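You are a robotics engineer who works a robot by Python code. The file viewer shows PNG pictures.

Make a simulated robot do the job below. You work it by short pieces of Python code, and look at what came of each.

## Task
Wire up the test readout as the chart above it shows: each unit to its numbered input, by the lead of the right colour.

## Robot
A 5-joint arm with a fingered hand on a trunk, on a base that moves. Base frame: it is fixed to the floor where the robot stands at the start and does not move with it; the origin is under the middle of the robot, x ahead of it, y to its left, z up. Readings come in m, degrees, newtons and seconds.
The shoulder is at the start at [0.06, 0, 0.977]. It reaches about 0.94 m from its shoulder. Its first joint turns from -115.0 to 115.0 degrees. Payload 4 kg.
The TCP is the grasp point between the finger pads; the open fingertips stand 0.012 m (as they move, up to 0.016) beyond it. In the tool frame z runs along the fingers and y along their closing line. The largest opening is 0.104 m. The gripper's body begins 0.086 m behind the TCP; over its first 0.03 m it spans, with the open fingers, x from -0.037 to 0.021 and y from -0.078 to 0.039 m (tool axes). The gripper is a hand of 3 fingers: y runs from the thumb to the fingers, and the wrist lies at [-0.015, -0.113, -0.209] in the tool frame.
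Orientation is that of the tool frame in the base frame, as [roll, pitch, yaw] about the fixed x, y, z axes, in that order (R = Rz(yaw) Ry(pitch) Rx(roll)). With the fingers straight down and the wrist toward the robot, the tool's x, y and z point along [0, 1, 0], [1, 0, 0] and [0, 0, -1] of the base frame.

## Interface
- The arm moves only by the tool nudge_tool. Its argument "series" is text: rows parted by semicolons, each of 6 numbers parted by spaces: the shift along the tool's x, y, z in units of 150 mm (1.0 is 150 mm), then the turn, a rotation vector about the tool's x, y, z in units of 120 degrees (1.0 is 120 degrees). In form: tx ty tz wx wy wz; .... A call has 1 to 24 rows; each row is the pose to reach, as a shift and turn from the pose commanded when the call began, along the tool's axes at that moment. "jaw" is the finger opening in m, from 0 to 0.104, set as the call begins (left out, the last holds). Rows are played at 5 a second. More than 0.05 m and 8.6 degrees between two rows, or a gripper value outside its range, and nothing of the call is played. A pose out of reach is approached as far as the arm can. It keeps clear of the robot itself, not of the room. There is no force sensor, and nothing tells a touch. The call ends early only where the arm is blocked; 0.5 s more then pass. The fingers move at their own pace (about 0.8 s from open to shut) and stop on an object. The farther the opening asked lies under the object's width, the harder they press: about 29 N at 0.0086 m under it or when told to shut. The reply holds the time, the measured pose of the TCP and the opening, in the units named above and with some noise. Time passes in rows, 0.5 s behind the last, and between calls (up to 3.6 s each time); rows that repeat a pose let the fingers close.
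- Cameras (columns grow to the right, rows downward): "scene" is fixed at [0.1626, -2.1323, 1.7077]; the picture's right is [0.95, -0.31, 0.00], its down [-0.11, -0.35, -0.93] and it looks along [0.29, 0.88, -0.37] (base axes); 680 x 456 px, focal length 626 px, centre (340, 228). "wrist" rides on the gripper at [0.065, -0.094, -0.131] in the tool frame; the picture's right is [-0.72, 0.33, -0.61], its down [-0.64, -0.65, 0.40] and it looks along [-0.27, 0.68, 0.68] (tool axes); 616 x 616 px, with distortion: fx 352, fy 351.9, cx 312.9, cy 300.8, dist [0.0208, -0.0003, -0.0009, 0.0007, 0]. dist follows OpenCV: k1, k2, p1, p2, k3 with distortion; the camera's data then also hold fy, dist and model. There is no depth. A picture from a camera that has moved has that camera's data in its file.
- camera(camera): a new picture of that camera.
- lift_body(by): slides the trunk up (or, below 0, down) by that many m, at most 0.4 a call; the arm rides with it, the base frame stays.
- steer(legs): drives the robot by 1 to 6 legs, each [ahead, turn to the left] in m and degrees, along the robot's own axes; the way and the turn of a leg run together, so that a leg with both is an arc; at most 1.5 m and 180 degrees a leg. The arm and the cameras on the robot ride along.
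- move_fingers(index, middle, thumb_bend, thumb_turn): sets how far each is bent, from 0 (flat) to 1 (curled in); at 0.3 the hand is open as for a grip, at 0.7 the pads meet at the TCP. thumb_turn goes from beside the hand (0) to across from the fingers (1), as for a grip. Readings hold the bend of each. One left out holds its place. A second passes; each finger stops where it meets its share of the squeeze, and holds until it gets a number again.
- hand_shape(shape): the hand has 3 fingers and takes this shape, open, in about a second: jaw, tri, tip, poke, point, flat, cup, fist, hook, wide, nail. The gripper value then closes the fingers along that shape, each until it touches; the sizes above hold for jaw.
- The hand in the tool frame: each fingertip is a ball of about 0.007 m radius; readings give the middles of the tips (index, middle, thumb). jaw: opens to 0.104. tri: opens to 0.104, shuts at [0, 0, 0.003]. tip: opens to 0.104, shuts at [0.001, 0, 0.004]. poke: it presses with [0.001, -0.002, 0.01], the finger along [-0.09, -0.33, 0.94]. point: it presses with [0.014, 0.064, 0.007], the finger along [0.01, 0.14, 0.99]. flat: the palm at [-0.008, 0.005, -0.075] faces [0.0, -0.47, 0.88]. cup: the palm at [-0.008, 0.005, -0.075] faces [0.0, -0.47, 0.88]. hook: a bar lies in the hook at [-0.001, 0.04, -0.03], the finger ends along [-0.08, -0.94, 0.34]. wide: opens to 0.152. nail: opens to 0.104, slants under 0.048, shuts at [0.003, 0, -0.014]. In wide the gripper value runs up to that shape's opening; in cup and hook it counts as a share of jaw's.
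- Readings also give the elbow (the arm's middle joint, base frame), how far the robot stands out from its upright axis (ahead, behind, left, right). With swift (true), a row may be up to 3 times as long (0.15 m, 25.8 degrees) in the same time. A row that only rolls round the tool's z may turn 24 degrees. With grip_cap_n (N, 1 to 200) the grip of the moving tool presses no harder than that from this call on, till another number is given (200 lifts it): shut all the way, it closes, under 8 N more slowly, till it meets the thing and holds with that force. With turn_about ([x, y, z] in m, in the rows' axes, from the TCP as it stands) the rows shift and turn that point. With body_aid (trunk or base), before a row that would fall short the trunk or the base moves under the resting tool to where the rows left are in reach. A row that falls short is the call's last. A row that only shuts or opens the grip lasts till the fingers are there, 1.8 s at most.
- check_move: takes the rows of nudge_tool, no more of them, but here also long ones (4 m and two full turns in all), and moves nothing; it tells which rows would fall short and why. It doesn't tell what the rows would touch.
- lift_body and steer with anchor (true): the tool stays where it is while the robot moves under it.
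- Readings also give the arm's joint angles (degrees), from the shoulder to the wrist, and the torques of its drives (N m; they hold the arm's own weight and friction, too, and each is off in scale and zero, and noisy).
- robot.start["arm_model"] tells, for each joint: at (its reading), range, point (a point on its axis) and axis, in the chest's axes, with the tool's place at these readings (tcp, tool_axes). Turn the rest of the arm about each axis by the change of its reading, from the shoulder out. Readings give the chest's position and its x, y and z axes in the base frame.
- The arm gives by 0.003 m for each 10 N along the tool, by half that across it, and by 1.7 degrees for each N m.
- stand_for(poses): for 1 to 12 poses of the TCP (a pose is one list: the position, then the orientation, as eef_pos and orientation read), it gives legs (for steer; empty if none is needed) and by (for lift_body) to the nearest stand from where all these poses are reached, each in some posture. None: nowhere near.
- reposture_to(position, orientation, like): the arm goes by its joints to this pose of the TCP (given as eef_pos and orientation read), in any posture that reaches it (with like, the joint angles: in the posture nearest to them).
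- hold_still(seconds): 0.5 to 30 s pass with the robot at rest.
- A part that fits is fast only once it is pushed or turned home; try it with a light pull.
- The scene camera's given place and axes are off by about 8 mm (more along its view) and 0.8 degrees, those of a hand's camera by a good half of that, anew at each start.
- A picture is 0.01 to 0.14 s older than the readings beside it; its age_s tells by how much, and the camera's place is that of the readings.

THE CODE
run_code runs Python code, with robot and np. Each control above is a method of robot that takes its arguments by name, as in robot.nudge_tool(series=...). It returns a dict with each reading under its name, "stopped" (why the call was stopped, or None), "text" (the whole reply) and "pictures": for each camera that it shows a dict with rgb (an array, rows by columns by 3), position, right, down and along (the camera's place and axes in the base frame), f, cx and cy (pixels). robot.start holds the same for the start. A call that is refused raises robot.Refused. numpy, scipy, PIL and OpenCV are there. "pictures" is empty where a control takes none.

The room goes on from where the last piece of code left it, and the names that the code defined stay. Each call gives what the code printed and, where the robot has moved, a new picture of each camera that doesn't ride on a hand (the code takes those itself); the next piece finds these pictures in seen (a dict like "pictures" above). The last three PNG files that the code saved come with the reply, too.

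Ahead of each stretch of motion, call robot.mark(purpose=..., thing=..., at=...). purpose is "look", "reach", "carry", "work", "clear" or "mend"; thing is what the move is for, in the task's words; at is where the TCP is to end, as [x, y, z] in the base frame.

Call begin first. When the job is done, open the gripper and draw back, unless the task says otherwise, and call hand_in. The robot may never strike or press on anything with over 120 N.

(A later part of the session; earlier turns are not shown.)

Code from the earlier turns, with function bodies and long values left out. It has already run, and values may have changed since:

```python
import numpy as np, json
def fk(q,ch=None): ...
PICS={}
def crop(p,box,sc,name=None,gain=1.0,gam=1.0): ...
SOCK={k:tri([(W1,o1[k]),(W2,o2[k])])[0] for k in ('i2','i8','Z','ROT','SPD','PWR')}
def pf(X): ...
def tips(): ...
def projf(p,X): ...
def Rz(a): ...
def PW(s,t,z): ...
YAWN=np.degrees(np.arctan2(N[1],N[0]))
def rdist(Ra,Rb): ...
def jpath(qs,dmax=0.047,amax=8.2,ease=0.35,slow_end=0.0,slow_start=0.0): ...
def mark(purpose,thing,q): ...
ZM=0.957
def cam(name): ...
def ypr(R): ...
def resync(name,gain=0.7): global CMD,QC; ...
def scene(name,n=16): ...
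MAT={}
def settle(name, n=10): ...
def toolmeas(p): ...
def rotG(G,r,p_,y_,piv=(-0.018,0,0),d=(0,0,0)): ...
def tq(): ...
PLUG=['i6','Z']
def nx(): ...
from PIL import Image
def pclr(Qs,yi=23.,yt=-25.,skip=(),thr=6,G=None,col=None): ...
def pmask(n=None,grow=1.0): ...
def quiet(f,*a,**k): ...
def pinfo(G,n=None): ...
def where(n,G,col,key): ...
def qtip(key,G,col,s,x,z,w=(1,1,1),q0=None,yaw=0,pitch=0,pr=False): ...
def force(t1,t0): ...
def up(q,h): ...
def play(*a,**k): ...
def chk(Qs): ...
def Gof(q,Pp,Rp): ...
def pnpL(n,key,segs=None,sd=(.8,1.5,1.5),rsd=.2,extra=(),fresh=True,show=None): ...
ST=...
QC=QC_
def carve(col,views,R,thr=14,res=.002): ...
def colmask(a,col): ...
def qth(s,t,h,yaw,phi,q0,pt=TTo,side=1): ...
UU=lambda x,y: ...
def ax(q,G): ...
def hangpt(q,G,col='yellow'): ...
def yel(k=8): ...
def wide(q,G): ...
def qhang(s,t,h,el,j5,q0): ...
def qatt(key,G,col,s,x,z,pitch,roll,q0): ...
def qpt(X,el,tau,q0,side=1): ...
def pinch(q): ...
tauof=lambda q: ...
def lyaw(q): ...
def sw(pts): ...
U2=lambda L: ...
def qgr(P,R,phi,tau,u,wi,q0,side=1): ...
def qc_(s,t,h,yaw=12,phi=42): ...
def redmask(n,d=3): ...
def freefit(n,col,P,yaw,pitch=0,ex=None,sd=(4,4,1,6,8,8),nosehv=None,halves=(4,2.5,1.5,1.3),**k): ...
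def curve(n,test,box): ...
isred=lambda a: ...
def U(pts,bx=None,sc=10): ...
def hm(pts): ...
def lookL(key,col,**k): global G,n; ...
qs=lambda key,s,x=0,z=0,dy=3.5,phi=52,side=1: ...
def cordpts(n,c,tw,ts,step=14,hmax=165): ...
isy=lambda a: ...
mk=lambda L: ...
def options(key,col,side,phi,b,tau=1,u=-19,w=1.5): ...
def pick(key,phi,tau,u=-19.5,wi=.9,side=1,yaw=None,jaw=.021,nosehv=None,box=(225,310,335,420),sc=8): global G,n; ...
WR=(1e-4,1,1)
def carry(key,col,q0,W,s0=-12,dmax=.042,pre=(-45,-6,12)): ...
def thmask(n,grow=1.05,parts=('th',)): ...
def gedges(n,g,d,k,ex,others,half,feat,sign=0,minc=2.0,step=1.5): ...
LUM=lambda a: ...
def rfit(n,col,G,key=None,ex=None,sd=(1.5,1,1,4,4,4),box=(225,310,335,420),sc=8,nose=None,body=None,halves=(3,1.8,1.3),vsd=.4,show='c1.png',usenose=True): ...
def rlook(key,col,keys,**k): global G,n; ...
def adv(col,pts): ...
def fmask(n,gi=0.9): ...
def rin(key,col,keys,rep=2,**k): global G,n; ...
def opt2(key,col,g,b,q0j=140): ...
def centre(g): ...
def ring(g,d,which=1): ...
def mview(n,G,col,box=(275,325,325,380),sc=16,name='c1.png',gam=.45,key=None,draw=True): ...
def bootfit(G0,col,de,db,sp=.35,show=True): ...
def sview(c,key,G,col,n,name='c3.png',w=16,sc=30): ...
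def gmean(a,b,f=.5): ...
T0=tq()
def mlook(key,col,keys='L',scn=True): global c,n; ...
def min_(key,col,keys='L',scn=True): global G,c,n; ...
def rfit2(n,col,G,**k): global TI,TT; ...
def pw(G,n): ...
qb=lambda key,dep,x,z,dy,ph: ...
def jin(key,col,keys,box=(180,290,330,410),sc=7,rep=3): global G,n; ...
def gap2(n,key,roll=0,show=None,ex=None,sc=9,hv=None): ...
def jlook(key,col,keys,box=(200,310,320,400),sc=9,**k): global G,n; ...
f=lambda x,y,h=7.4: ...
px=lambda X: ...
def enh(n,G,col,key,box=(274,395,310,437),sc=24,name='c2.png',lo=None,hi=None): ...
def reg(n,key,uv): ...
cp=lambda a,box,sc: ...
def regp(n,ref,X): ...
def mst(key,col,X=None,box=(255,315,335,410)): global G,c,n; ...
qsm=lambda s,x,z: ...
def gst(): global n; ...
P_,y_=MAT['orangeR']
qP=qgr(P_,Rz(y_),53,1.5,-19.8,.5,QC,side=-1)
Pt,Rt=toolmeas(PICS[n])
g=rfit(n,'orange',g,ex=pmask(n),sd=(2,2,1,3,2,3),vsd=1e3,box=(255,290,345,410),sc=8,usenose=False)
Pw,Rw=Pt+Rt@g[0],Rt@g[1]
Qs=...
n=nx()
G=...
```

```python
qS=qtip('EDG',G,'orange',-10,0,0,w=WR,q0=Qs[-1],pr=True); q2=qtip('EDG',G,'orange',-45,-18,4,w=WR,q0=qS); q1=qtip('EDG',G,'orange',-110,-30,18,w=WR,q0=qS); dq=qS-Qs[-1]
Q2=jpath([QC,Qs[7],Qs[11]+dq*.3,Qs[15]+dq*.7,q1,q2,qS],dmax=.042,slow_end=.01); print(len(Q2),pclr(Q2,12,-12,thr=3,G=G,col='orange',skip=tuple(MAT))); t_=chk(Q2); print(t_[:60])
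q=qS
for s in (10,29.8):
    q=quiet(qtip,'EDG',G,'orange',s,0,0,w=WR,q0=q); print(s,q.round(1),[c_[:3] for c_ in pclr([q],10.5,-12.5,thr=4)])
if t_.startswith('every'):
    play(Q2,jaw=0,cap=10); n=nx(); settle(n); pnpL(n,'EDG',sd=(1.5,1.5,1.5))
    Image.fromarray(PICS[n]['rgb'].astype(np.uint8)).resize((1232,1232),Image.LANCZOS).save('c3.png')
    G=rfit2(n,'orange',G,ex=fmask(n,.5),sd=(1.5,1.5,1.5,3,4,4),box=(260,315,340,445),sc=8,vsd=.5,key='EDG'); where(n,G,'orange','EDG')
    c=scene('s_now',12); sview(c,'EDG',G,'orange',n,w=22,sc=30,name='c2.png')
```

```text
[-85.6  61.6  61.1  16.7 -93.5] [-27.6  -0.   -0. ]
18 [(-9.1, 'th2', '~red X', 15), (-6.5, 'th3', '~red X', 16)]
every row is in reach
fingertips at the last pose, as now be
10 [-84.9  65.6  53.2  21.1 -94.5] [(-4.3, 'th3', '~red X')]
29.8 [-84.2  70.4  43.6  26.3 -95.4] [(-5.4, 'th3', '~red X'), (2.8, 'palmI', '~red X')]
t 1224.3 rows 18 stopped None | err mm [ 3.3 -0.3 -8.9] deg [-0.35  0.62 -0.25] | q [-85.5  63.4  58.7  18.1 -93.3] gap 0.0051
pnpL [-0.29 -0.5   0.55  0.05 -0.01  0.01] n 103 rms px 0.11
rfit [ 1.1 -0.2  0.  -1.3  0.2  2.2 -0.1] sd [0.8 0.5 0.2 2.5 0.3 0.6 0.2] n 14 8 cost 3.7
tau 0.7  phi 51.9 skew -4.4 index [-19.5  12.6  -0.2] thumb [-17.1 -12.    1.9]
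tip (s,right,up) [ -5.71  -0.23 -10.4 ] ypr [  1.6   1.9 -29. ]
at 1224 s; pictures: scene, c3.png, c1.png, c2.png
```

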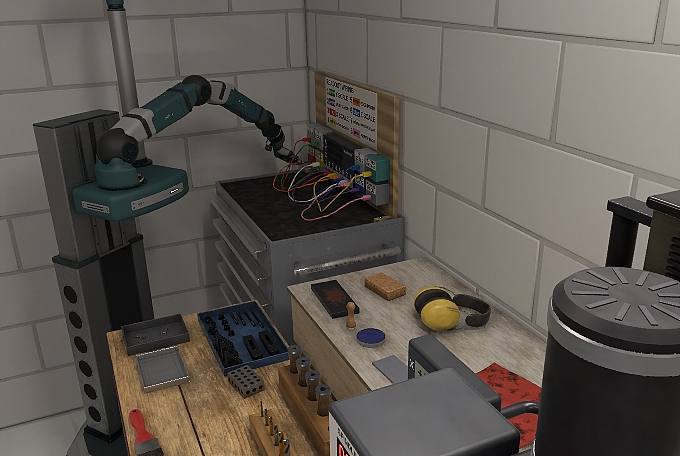

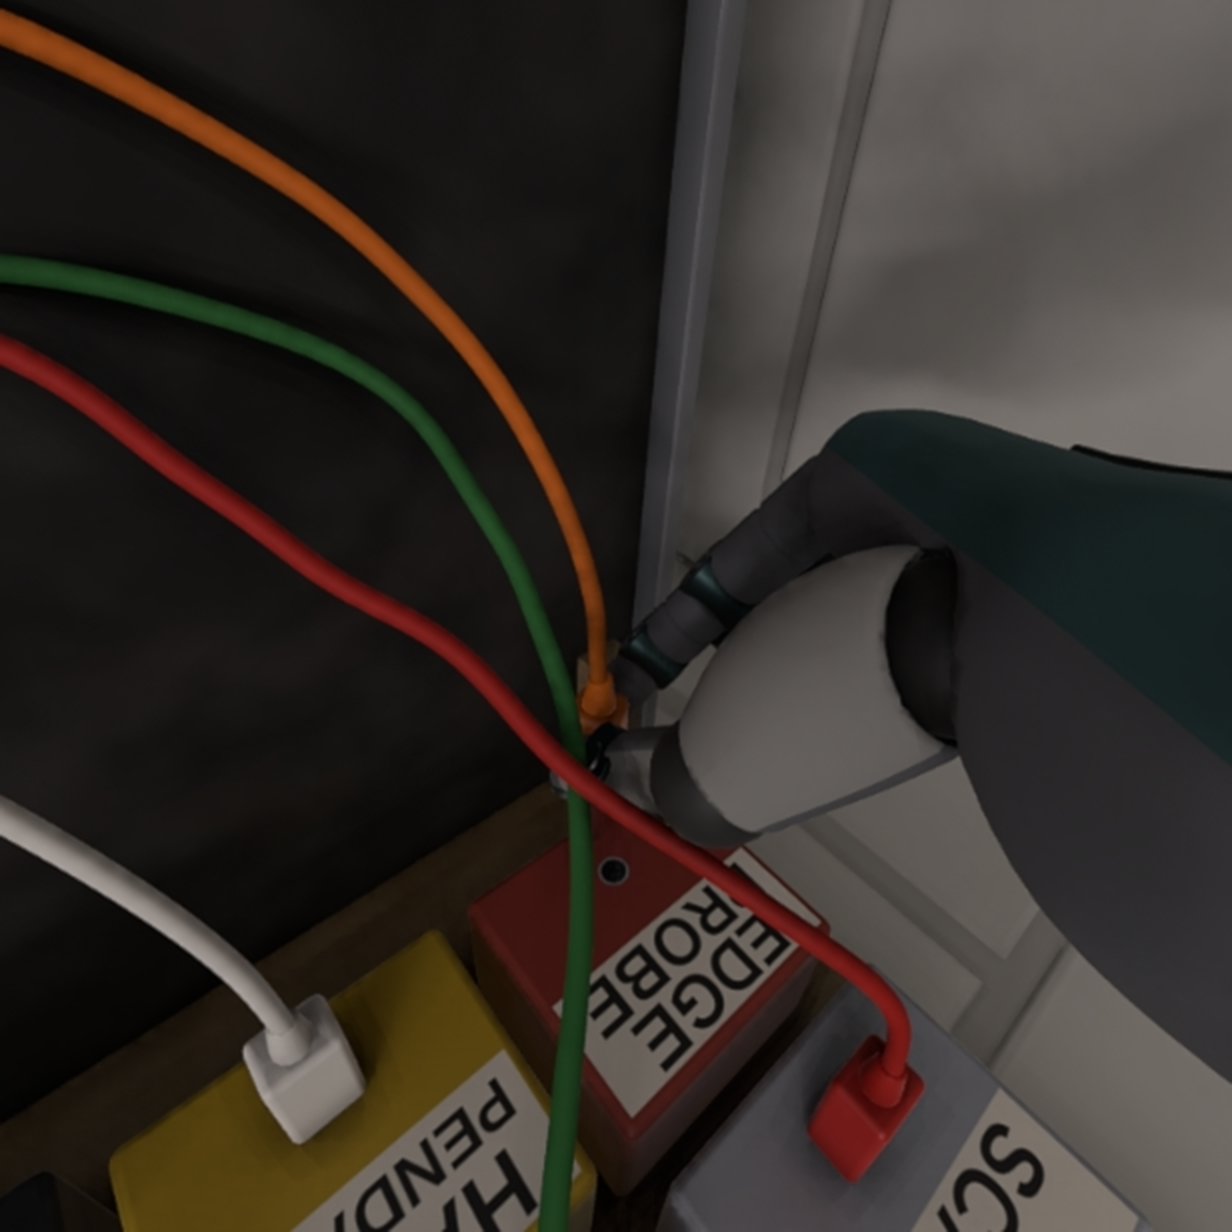

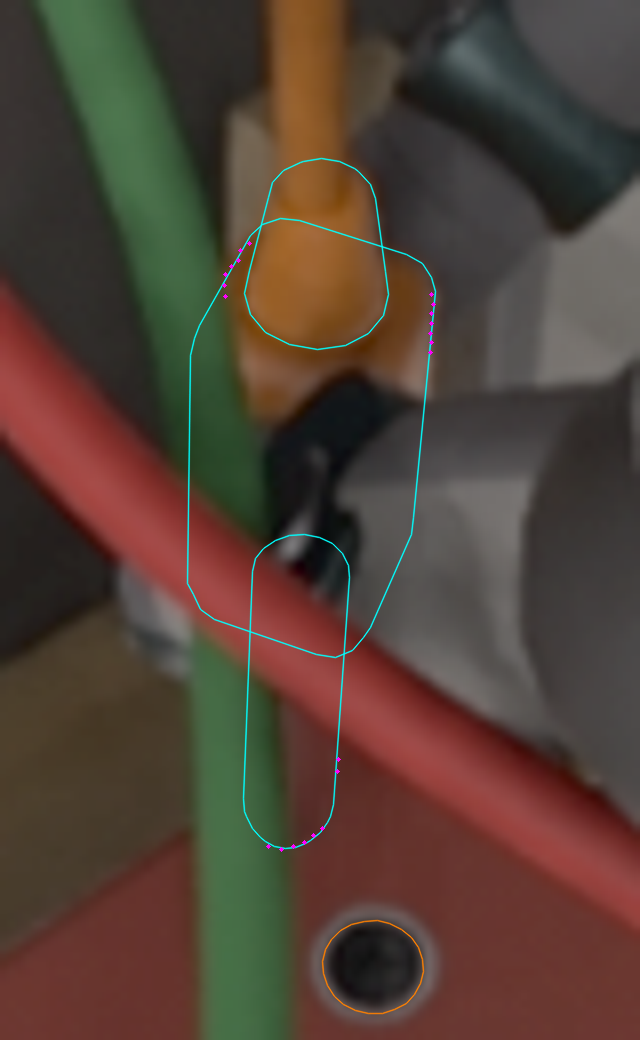

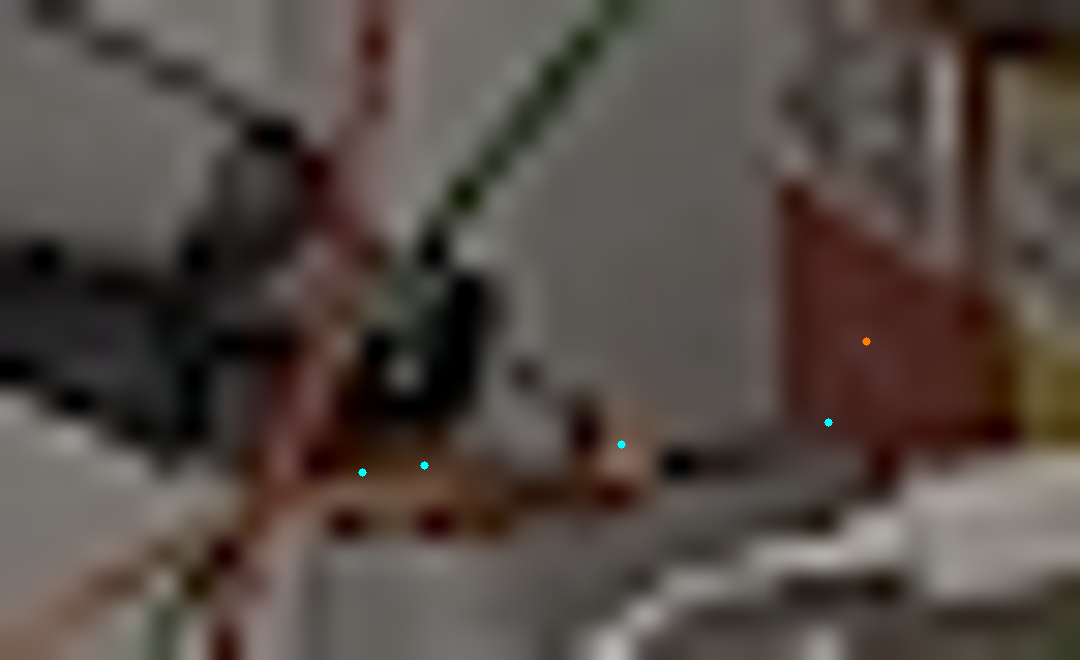

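```python
ray_=G[0]-np.array([.065,-.094,-.131]); ray_/=np.linalg.norm(ray_); G=(G[0]+ray_*.0012,G[1]); where(n,G,'orange','EDG')
resync(n,1); q=qtip('EDG',G,'orange',-4.5,0,0,w=WR,pr=True)
mark('work','orange plug into the edge probe',qtip('EDG',G,'orange',29.8,0,0,w=WR))
play([q],jaw=0,cap=11)
n=nx(); settle(n,24); Tq0=force(tq(),T0); print(tips().round(4).tolist()); pnpL(n,'EDG',sd=(1.5,1.5,1.5)); where(n,G,'orange','EDG')
u=projf(cam(n),SOCK['EDG'])[0]; bx=(int(u[0])-18,int(u[1])-27,int(u[0])+18,int(u[1])+15); print(bx)
enh(n,G,'orange','EDG',box=bx,sc=20,lo=5,hi=90); mview(n,G,'orange',box=(260,320,330,440),sc=9,key='EDG',name='c3.png',gam=.6)
c=scene('s_now',12); sview(c,'EDG',G,'orange',n,w=22,sc=30,name='c1.png')
```

```text
tip (s,right,up) [ -4.76  -0.72 -10.93] ypr [  1.6   1.9 -29. ]
[-85.4  61.4  62.5  13.3 -91.2] [-26.3  -0.   -0. ]
t 1225.0 rows 1 stopped None | err mm [-0.4  0.8  0.9] deg [-0.18  0.03  0.24] | q [-85.5  61.4  62.1  13.8 -91.4] gap 0.0039
settled after 3
[[0.0001, 0.012, 0.0051], [-0.0076, -0.0026, -0.0568], [-0.0011, -0.0117, 0.0031]]
pnpL [-0.01 -0.74 -0.2   0.01 -0.02  0.02] n 102 rms px 0.12
tip (s,right,up) [-4.55 -0.29 -0.05] ypr [  0.3   0.  -26.5]
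(276, 394, 312, 436)
at 1225 s; pictures: scene, c2.png, c3.png, c1.png
```

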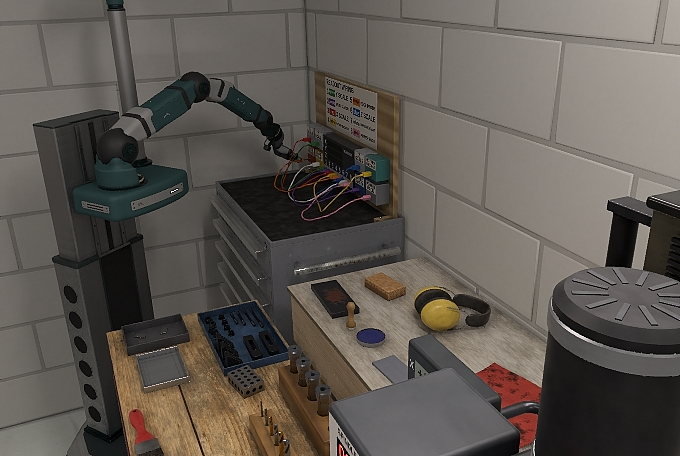

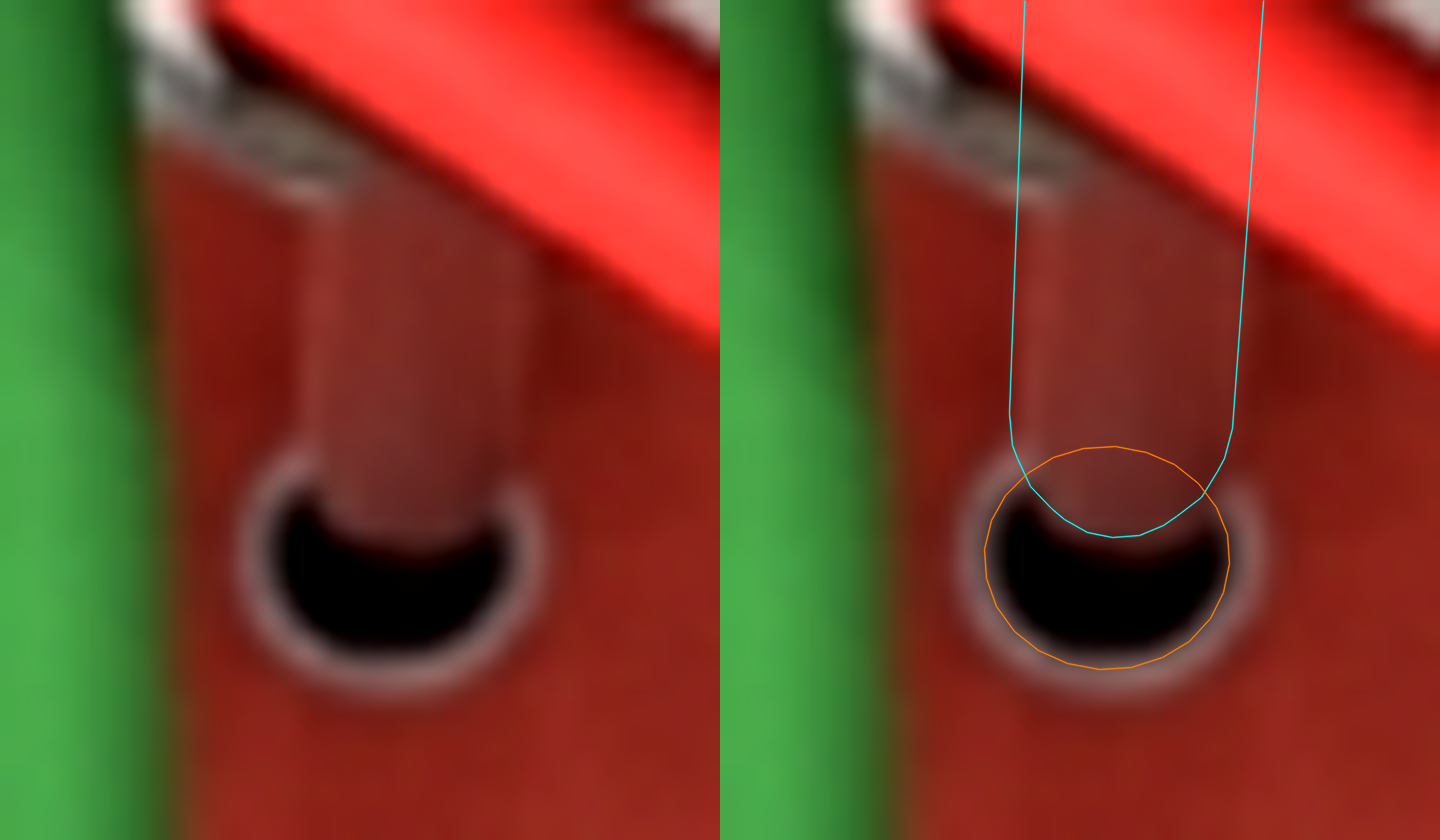

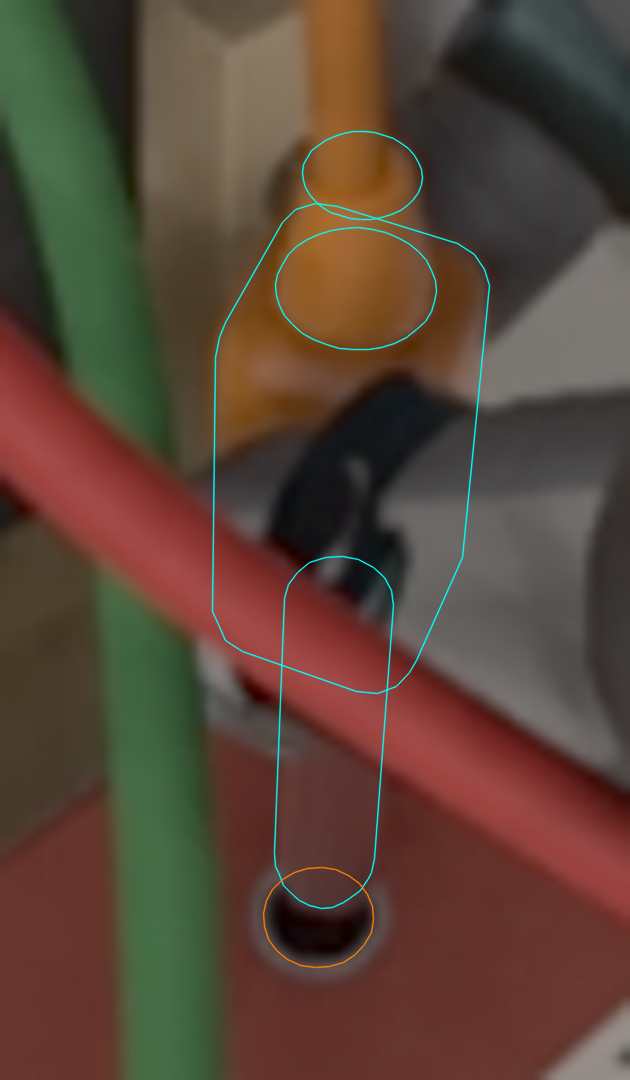

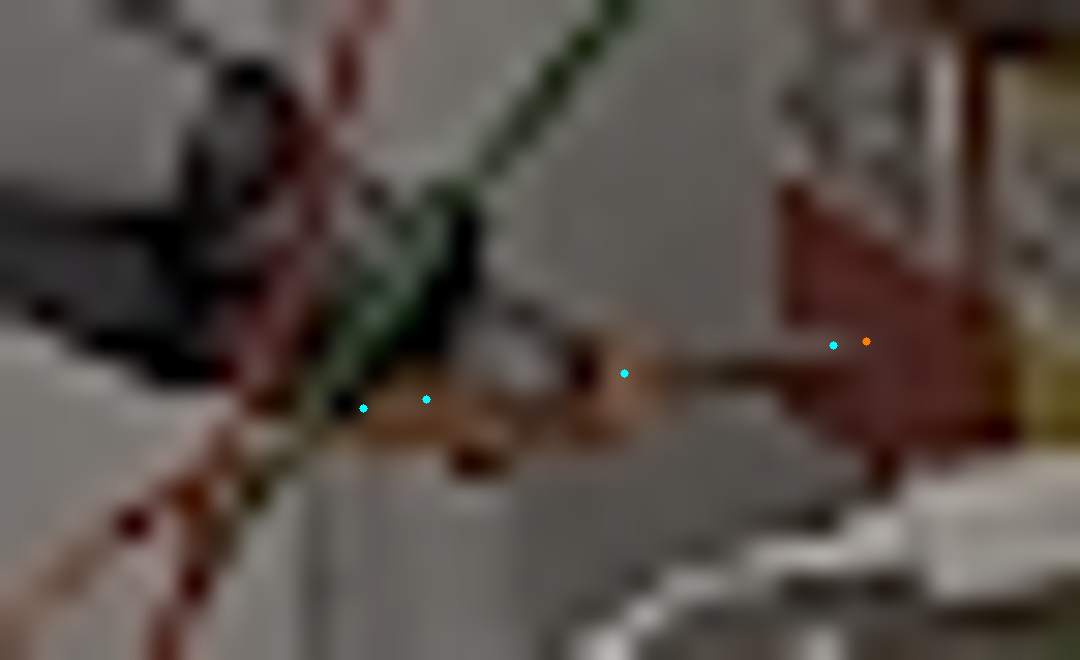

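```python
play(adv('orange',[(2,.4,.1),(6,.4,.3),(10.5,.4,.6)]),jaw=0,cap=11)
n=nx(); settle(n,16); print(force(tq(),T0)-Tq0,tips().round(4).tolist()); pnpL(n,'EDG',sd=(1.5,1.5,1.5)); where(n,G,'orange','EDG')
mview(n,G,'orange',box=(260,320,330,440),sc=9,key='EDG',name='c3.png',gam=.6)
```

```text
t 1226.0 rows 3 stopped None | err mm [-0.5  0.8  0.3] deg [-0.03 -0.02  0.1 ] | q [-85.1  63.2  58.4  15.7 -91.8] gap 0.0039
[ 0.4 -0.3 -1.1] [[0.0001, 0.012, 0.0051], [-0.0076, -0.0026, -0.0568], [-0.0011, -0.0117, 0.0031]]
pnpL [-0.17 -0.51 -0.4   0.04 -0.02  0.02] n 94 rms px 0.10
tip (s,right,up) [5.84 0.41 0.1 ] ypr [  0.1  -0.1 -26.7]
at 1226 s; pictures: scene, c3.png
```

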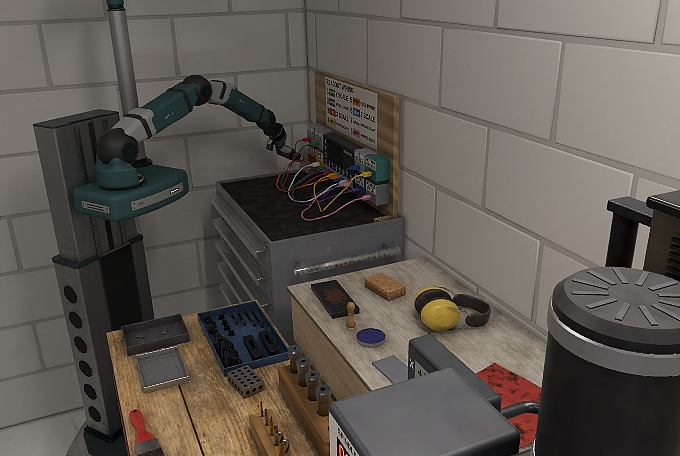

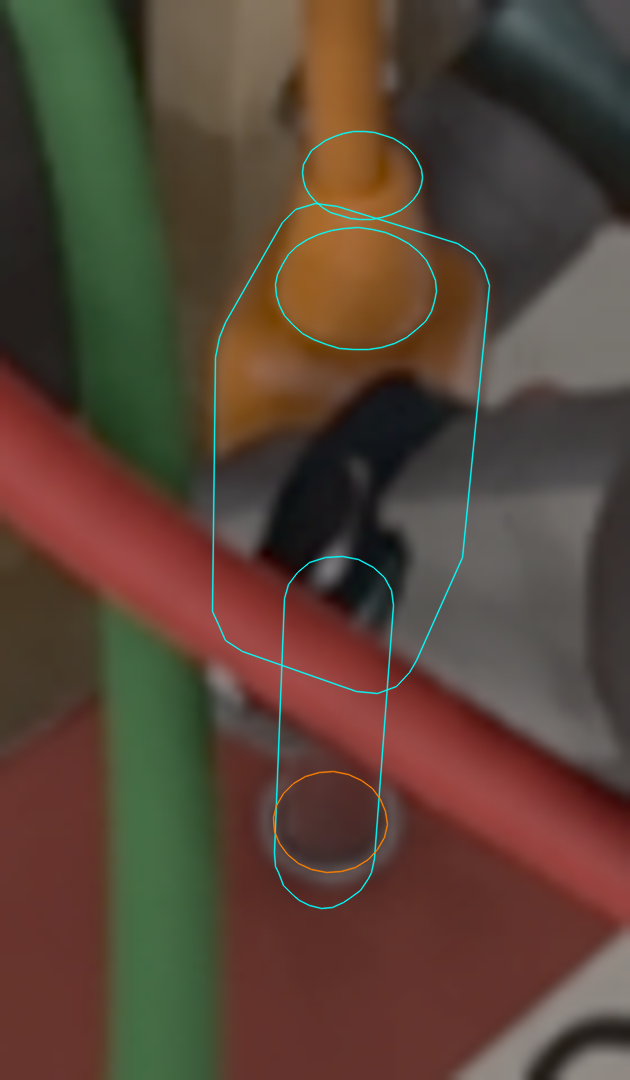

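```python
play(hm([(4,-.3,.1),(10,-.7,.3),(17,-1,.5)]),jaw=0,cap=14)
mst('EDG','orange'); c=scene('s_now',12); sview(c,'EDG',G,'orange',n,w=22,sc=30)
```

```text
t 1227.1 rows 3 stopped None | err mm [-3.1  1.2  0.1] deg [-0.15  0.19  0.14] | q [-84.6  66.5  51.7  19.5 -92.2] gap 0.0039
settled after 4
force [-7.4 -1.1 -2.1] 0.0039 [[0.5, 11.5, 4.5], [0.7, -10.8, 4.2]]
pnpL [-0.96 -1.59  0.6   0.02 -0.03  0.02] n 90 rms px 0.12
pinch at [-29.3  -1.1   1.5]
rfit [-1.6  0.2 -0.8 -1.   0.7 -2.7 -0.2] sd [0.8 0.5 0.3 1.8 2.6 2.7 0.2] n 21 0 cost 7.7
tau -0.3  phi 52.7 skew -7.1 index [-18.7  10.9   1.2] thumb [-16.3 -11.3   1.1]
tip (s,right,up) [17.89  1.53  0.94] ypr [ -2.8  -0.6 -28.1]
depth,yaw,pitch,roll [ 20.   -4.8  -2.2 -28.7] sd [1.3 1.7 1.7 1.6] off [ 0.   -0.01] n 20 cost 5.1 TCP [-32.4  -2.1   4.6]
tau -1.0  phi 52.1 skew -9.6 index [-21.1   8.6   1.9] thumb [-17.8 -13.5   1.5]
at 1227 s; pictures: scene, c1.png, c3.png
```

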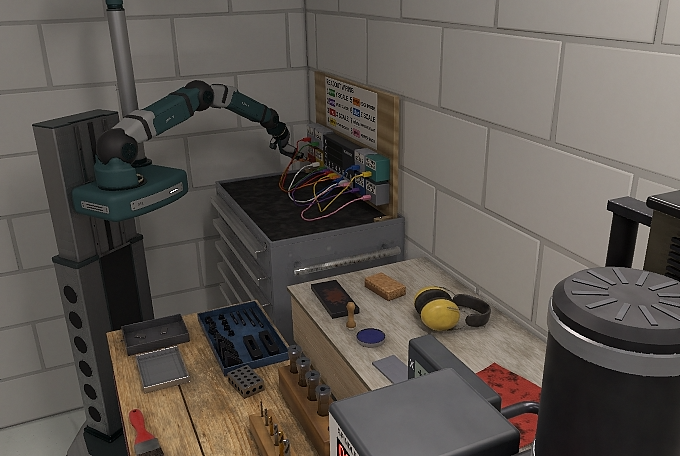

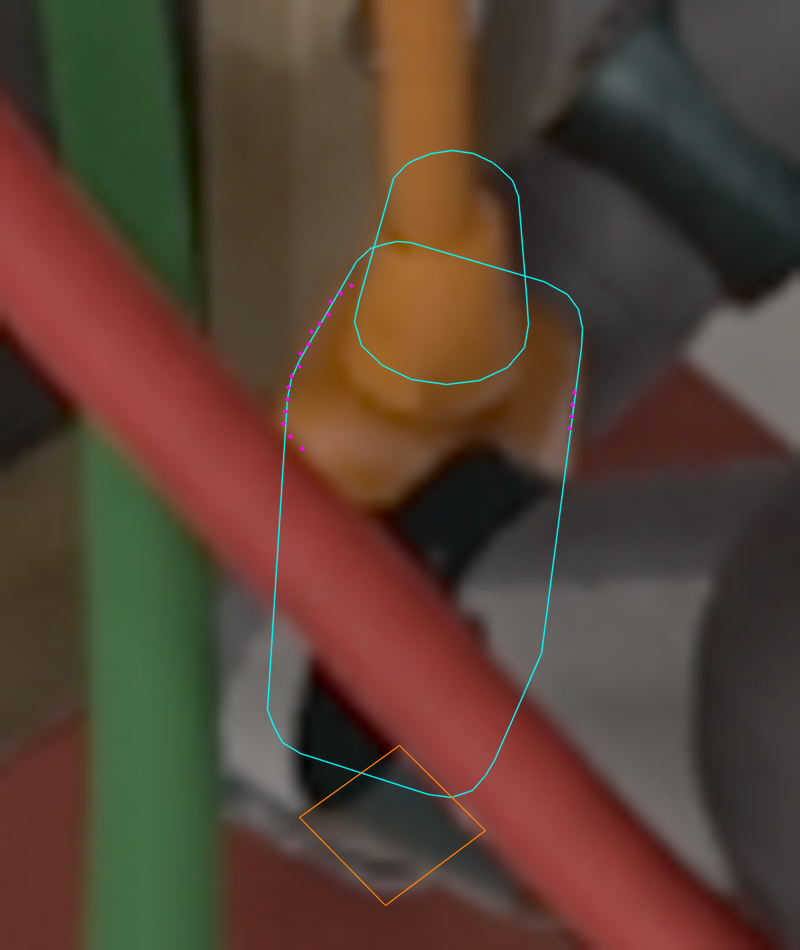

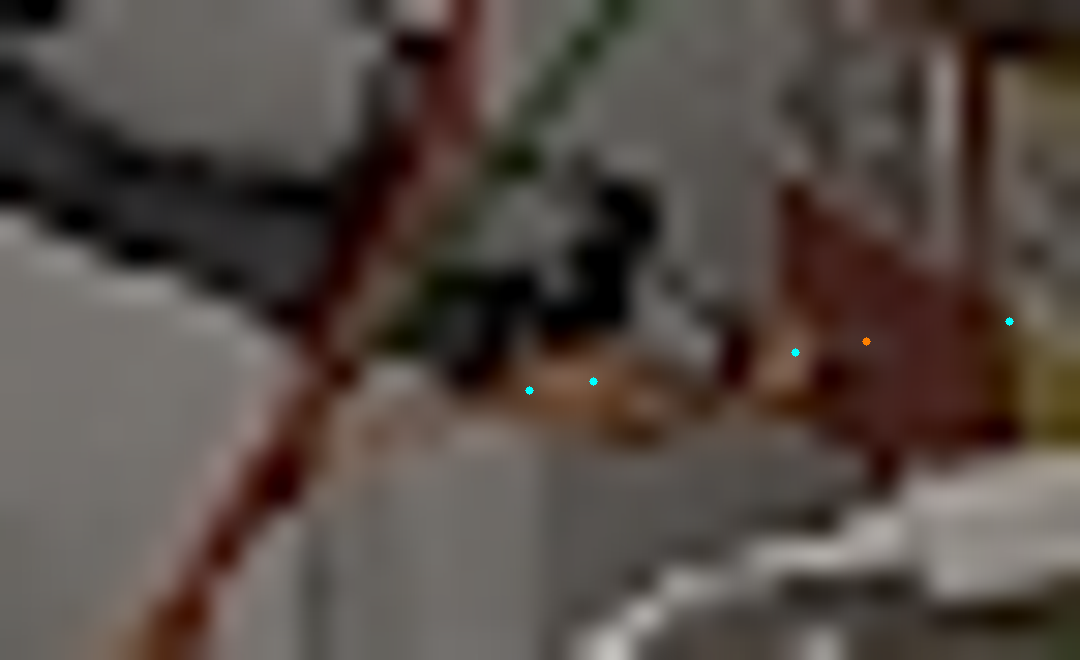

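```python
Gk=G
play(hm([(5,.6,-.5),(11,.8,-.6),(15.5,.8,-.6)]),jaw=0,cap=14)
mst('EDG','orange'); c=scene('s_now',12); sview(c,'EDG',G,'orange',n,w=22,sc=30)
```

```text
t 1228.2 rows 3 stopped None | err mm [-5.6  0.8  0.9] deg [-0.28  0.26  0.27] | q [-84.1  69.5  45.7  22.6 -92.7] gap 0.0039
force [-12.8  -2.3  -3.2] 0.0039 [[1.5, 11.6, 5.1], [2.2, -10.8, 3.1]]
pnpL [-0.81 -0.86 -0.02 -0.03  0.   -0.01] n 84 rms px 0.15
pinch at [-18.   -0.2   0.9]
rfit [-2.  -2.1  0.   4.9 -0.7 -0.2  0.1] sd [0.7 0.5 0.3 2.7 2.6 3.  0.2] n 11 0 cost 4.7
tau 3.8  phi 51.5 skew -9.8 index [-19.3  10.8  -0.2] thumb [-17.4 -11.5   2. ]
tip (s,right,up) [30.01  3.88  2.44] ypr [ -4.8  -3.  -24.2]
depth,yaw,pitch,roll [ 30.4  -2.3  -1.8 -21.2] sd [1.3 2.2 2.4 2.5] off [-0.02  0.  ] n 11 cost 2.4 TCP [-20.   -1.6   4.7]
tau 6.9  phi 51.3 skew -7.0 index [-18.9  10.1  -0.5] thumb [-18.1 -12.1   2.9]
at 1228 s; pictures: scene, c1.png, c3.png
```

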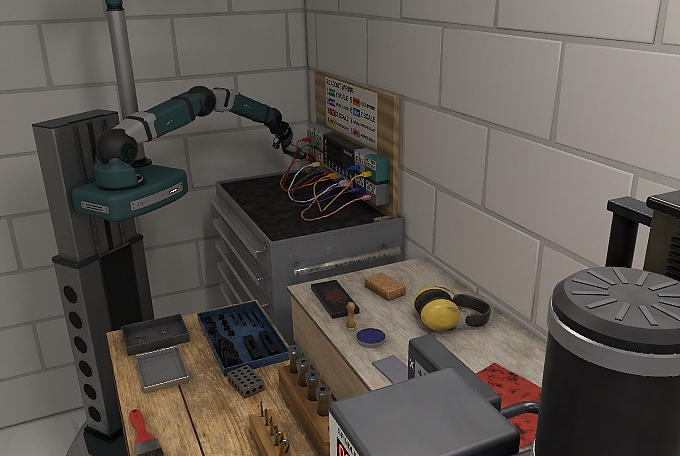

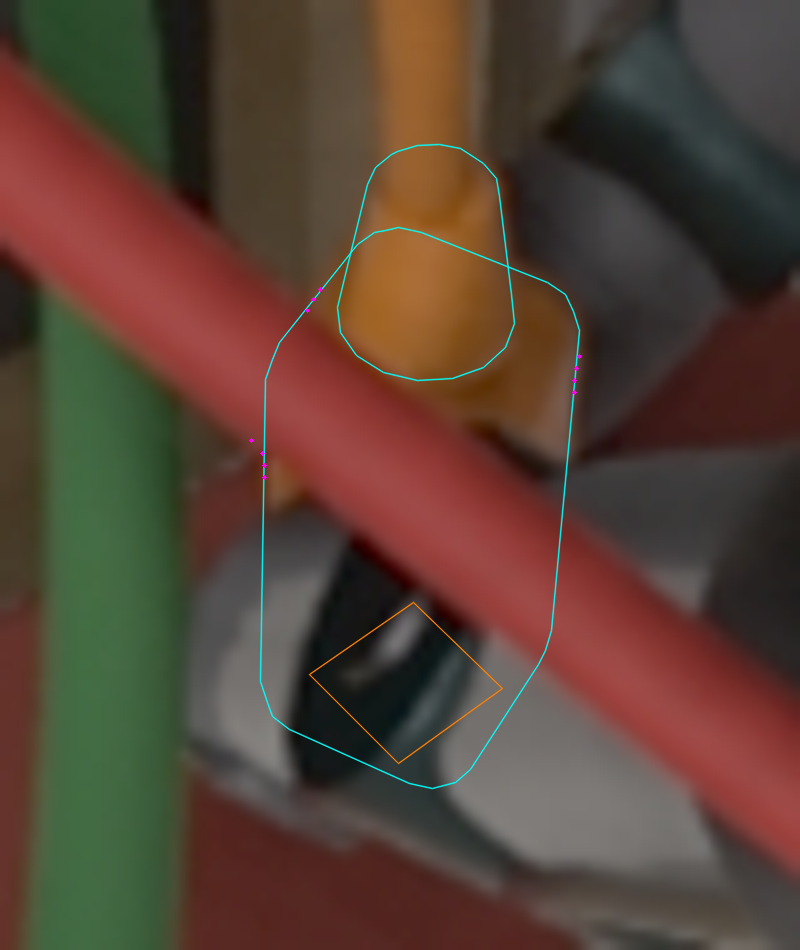

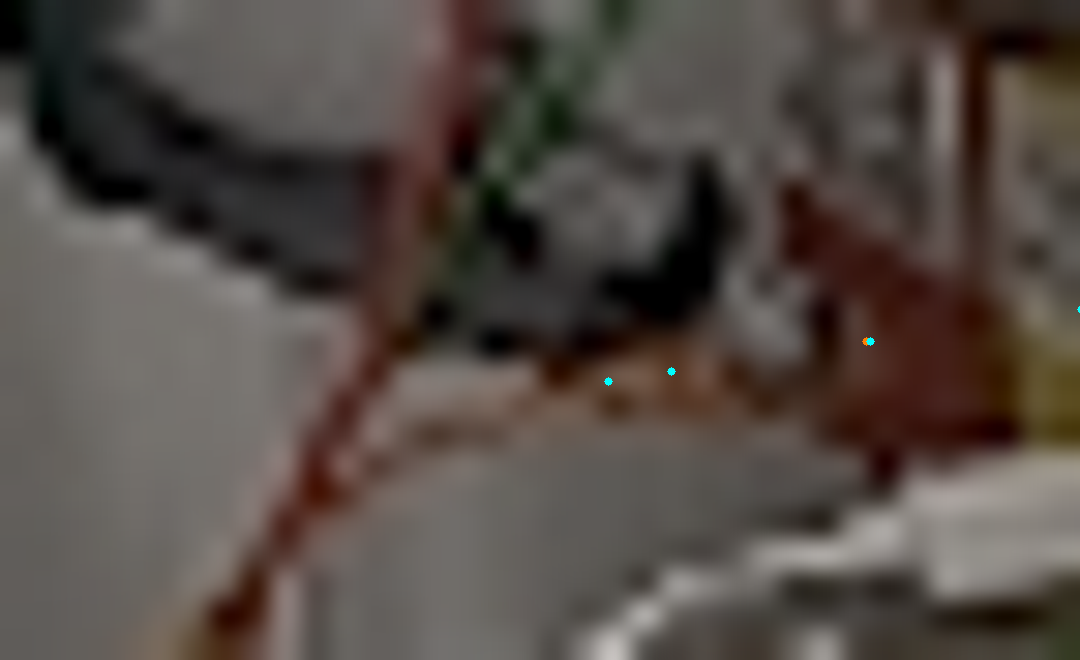

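```python
play(hm([(3,.2,-.5)]),jaw=0,cap=14)
mst('EDG','orange')
```

```text
t 1228.7 rows 1 stopped None | err mm [-6.7  0.4  0.5] deg [-0.29  0.32  0.34] | q [-84.1  70.2  44.6  23.1 -92.7] gap 0.0041
settled after 6
force [-17.  -2.  -1.] 0.0041 [[1.5, 11.6, 5.1], [3.8, -11.5, 3.1]]
pnpL [-1.11 -0.7   0.52  0.01  0.01 -0.03] n 83 rms px 0.11
pinch at [-17.1   0.4   0.7]
rfit [-1.8 -1.2  0.2  0.5 -1.6  0.1  0. ] sd [0.7 0.5 0.3 3.5 2.9 2.9 0.2] n 9 0 cost 4.6
tau 7.2  phi 49.6 skew -7.1 index [-17.1  11.3  -0.8] thumb [-17.2 -11.9   1.6]
tip (s,right,up) [29.82  1.5   2.95] ypr [ -1.6  -3.3 -20.8]
depth,yaw,pitch,roll [ 30.2  -1.5  -2.  -19.2] sd [1.3 2.2 2.3 2.9] off [0.01 0.02] n 11 cost 4.5 TCP [-18.6  -1.7   4.9]
tau 8.9  phi 50.8 skew -6.4 index [-17.2  10.3  -0.6] thumb [-17.6 -12.8   2.5]
at 1229 s; pictures: scene, c1.png
```

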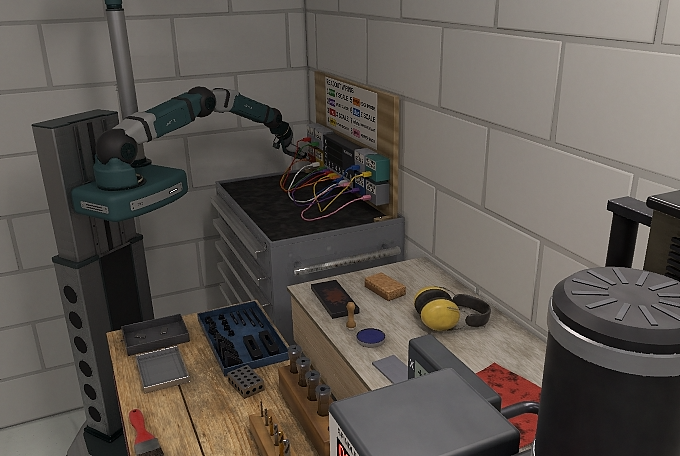

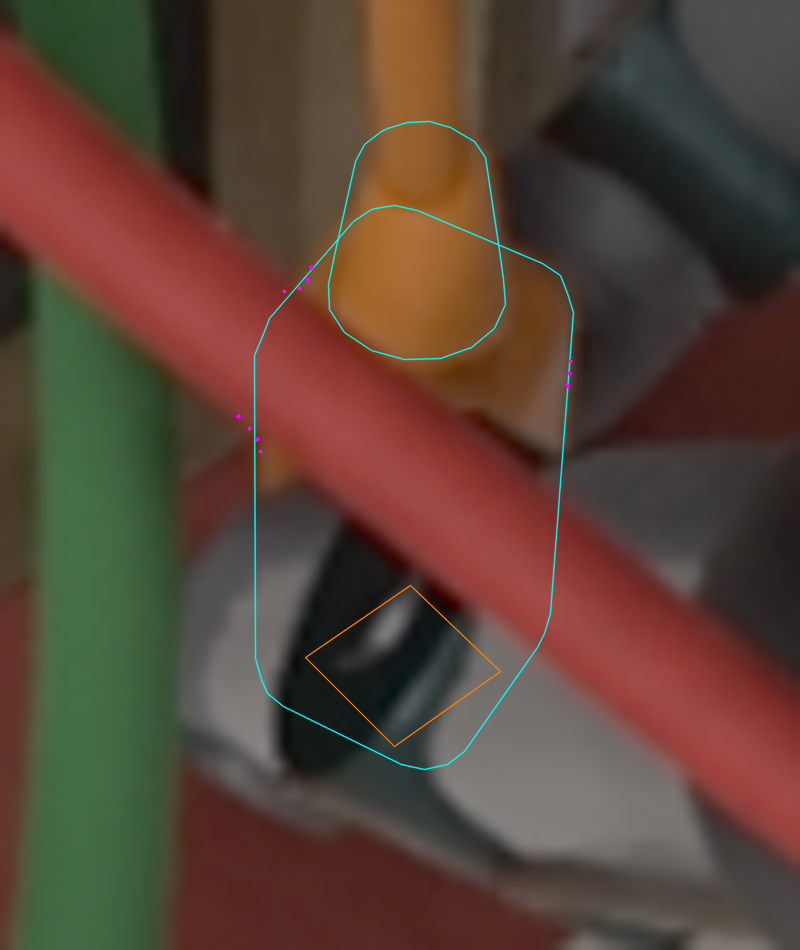

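```python
Qp=hm([(-6,-.2,.3),(-12.5,-.4,.5)])
mark('work','orange plug in the edge probe, light pull',Qp[-1])
play(Qp,jaw=0,cap=12)
mst('EDG','orange')
Qr=hm([(2,0,0),(1,0,0),(-16,-1,1),(-42,-8,4),(-75,-20,12),(-110,-28,32)])
print([c_[:4] for c_ in pclr(Qr[1:],16,-17,thr=2)]); print([round(rdist(fk(a)[1],fk(b)[1]),1) for a,b in zip(Qr,Qr[1:])])
```

```text
t 1229.5 rows 2 stopped None | err mm [ 2.3 -0.   0.6] deg [-0.12 -0.17  0.13] | q [-84.2  68.2  48.5  20.6 -92.6] gap 0.0044
force [ 2.3 -1.   1.2] 0.0044 [[0.0, 12.4, 5.4], [1.0, -9.3, 2.9]]
pnpL [-0.91 -0.91 -0.33  0.03  0.01 -0.03] n 73 rms px 0.15
pinch at [-18.4  -0.3   0.7]
rfit [-0.1  0.5  1.3 -2.9 -1.9  1.  -0.1] sd [1.5 0.5 0.4 3.4 2.3 2.7 0.2] n 12 0 cost 4.6
tau 5.9  phi 48.8 skew -5.7 index [-15.9  10.9  -0.7] thumb [-16.3 -10.8   2.5]
tip (s,right,up) [27.45  0.02  2.87] ypr [  0.   -3.7 -21.8]
depth,yaw,pitch,roll [ 27.5  -1.3  -2.8 -22.4] sd [3.  2.3 2.7 2.6] off [0.03 0.03] n 12 cost 2.0 TCP [-21.2  -0.2   4.1]
tau 5.3  phi 50.3 skew -6.4 index [-15.9  10.1  -0. ] thumb [-16.  -11.6   2.8]
[(-7.2, 'th3', '~red X', 2), (-5.1, 'th2', '~red X', 3), (-2.2, 'th1', '~red X', 3)]
[np.float64(0.0), np.float64(0.5), np.float64(0.9), np.float64(1.4), np.float64(1.4)]
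at 1229 s; pictures: scene, c1.png
```

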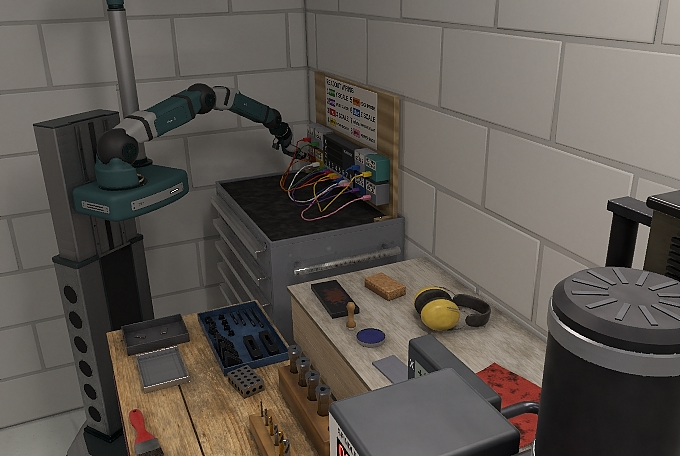

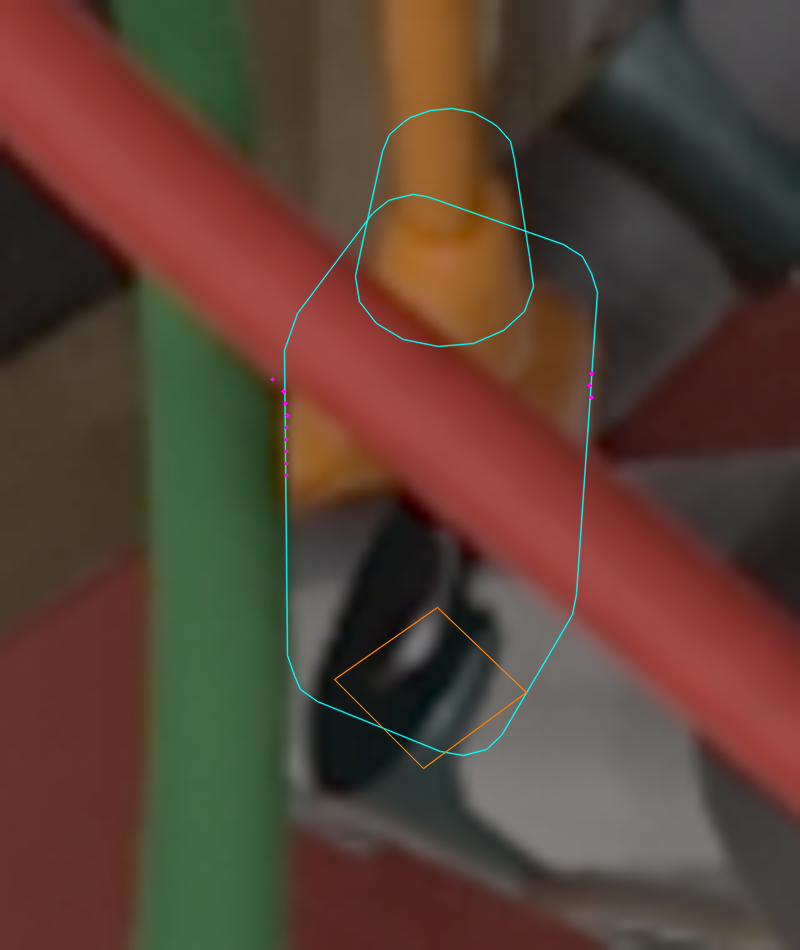

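```python
mark('clear','orange plug in the edge probe',Qr[-1])
play(Qr,jaw=.019,cap=5); PLUG.append('EDG')
n=nx(); settle(n,16); pnpL(n,'EDG',sd=(1.5,1.5,1.5))
Image.fromarray(np.array(crop(PICS[n],(100,220,460,580),3,gam=.6))).save('c3.png')
try: gap2(n,'EDG',-25,show='c1.png')
except Exception as e: print(e)
for k in ('X','Y','HND'):
    try: gap2(n,k,0,show='c2.png' if k=='HND' else None)
    except Exception as e: print(k,e)
```

```text
t 1231.2 rows 6 stopped None | err mm [-1.4  1.1  1.1] deg [-0.11  0.    0.24] | q [-90.5  49.5  79.    9.1 -87.9] gap 0.0204
settled after 2
pnpL [-0.86 -0.38  0.26  0.06 -0.03 -0.01] n 138 rms px 0.05
EDG gap 1.4 [0.1 0. ] [ -0.4   0.1 -30.2] n 48 rms 0.56
X gap 0.1 [-0.1  0.2] [ 0.8 -0.8  3.2] n 63 rms 0.30
Y index 752 is out of bounds for axis 0 with size 616
HND gap 0.2 [0.3 0. ] [ 0.1 -0.6 -2. ] n 90 rms 0.14
at 1231 s; pictures: scene, c3.png, c1.png, c2.png
```

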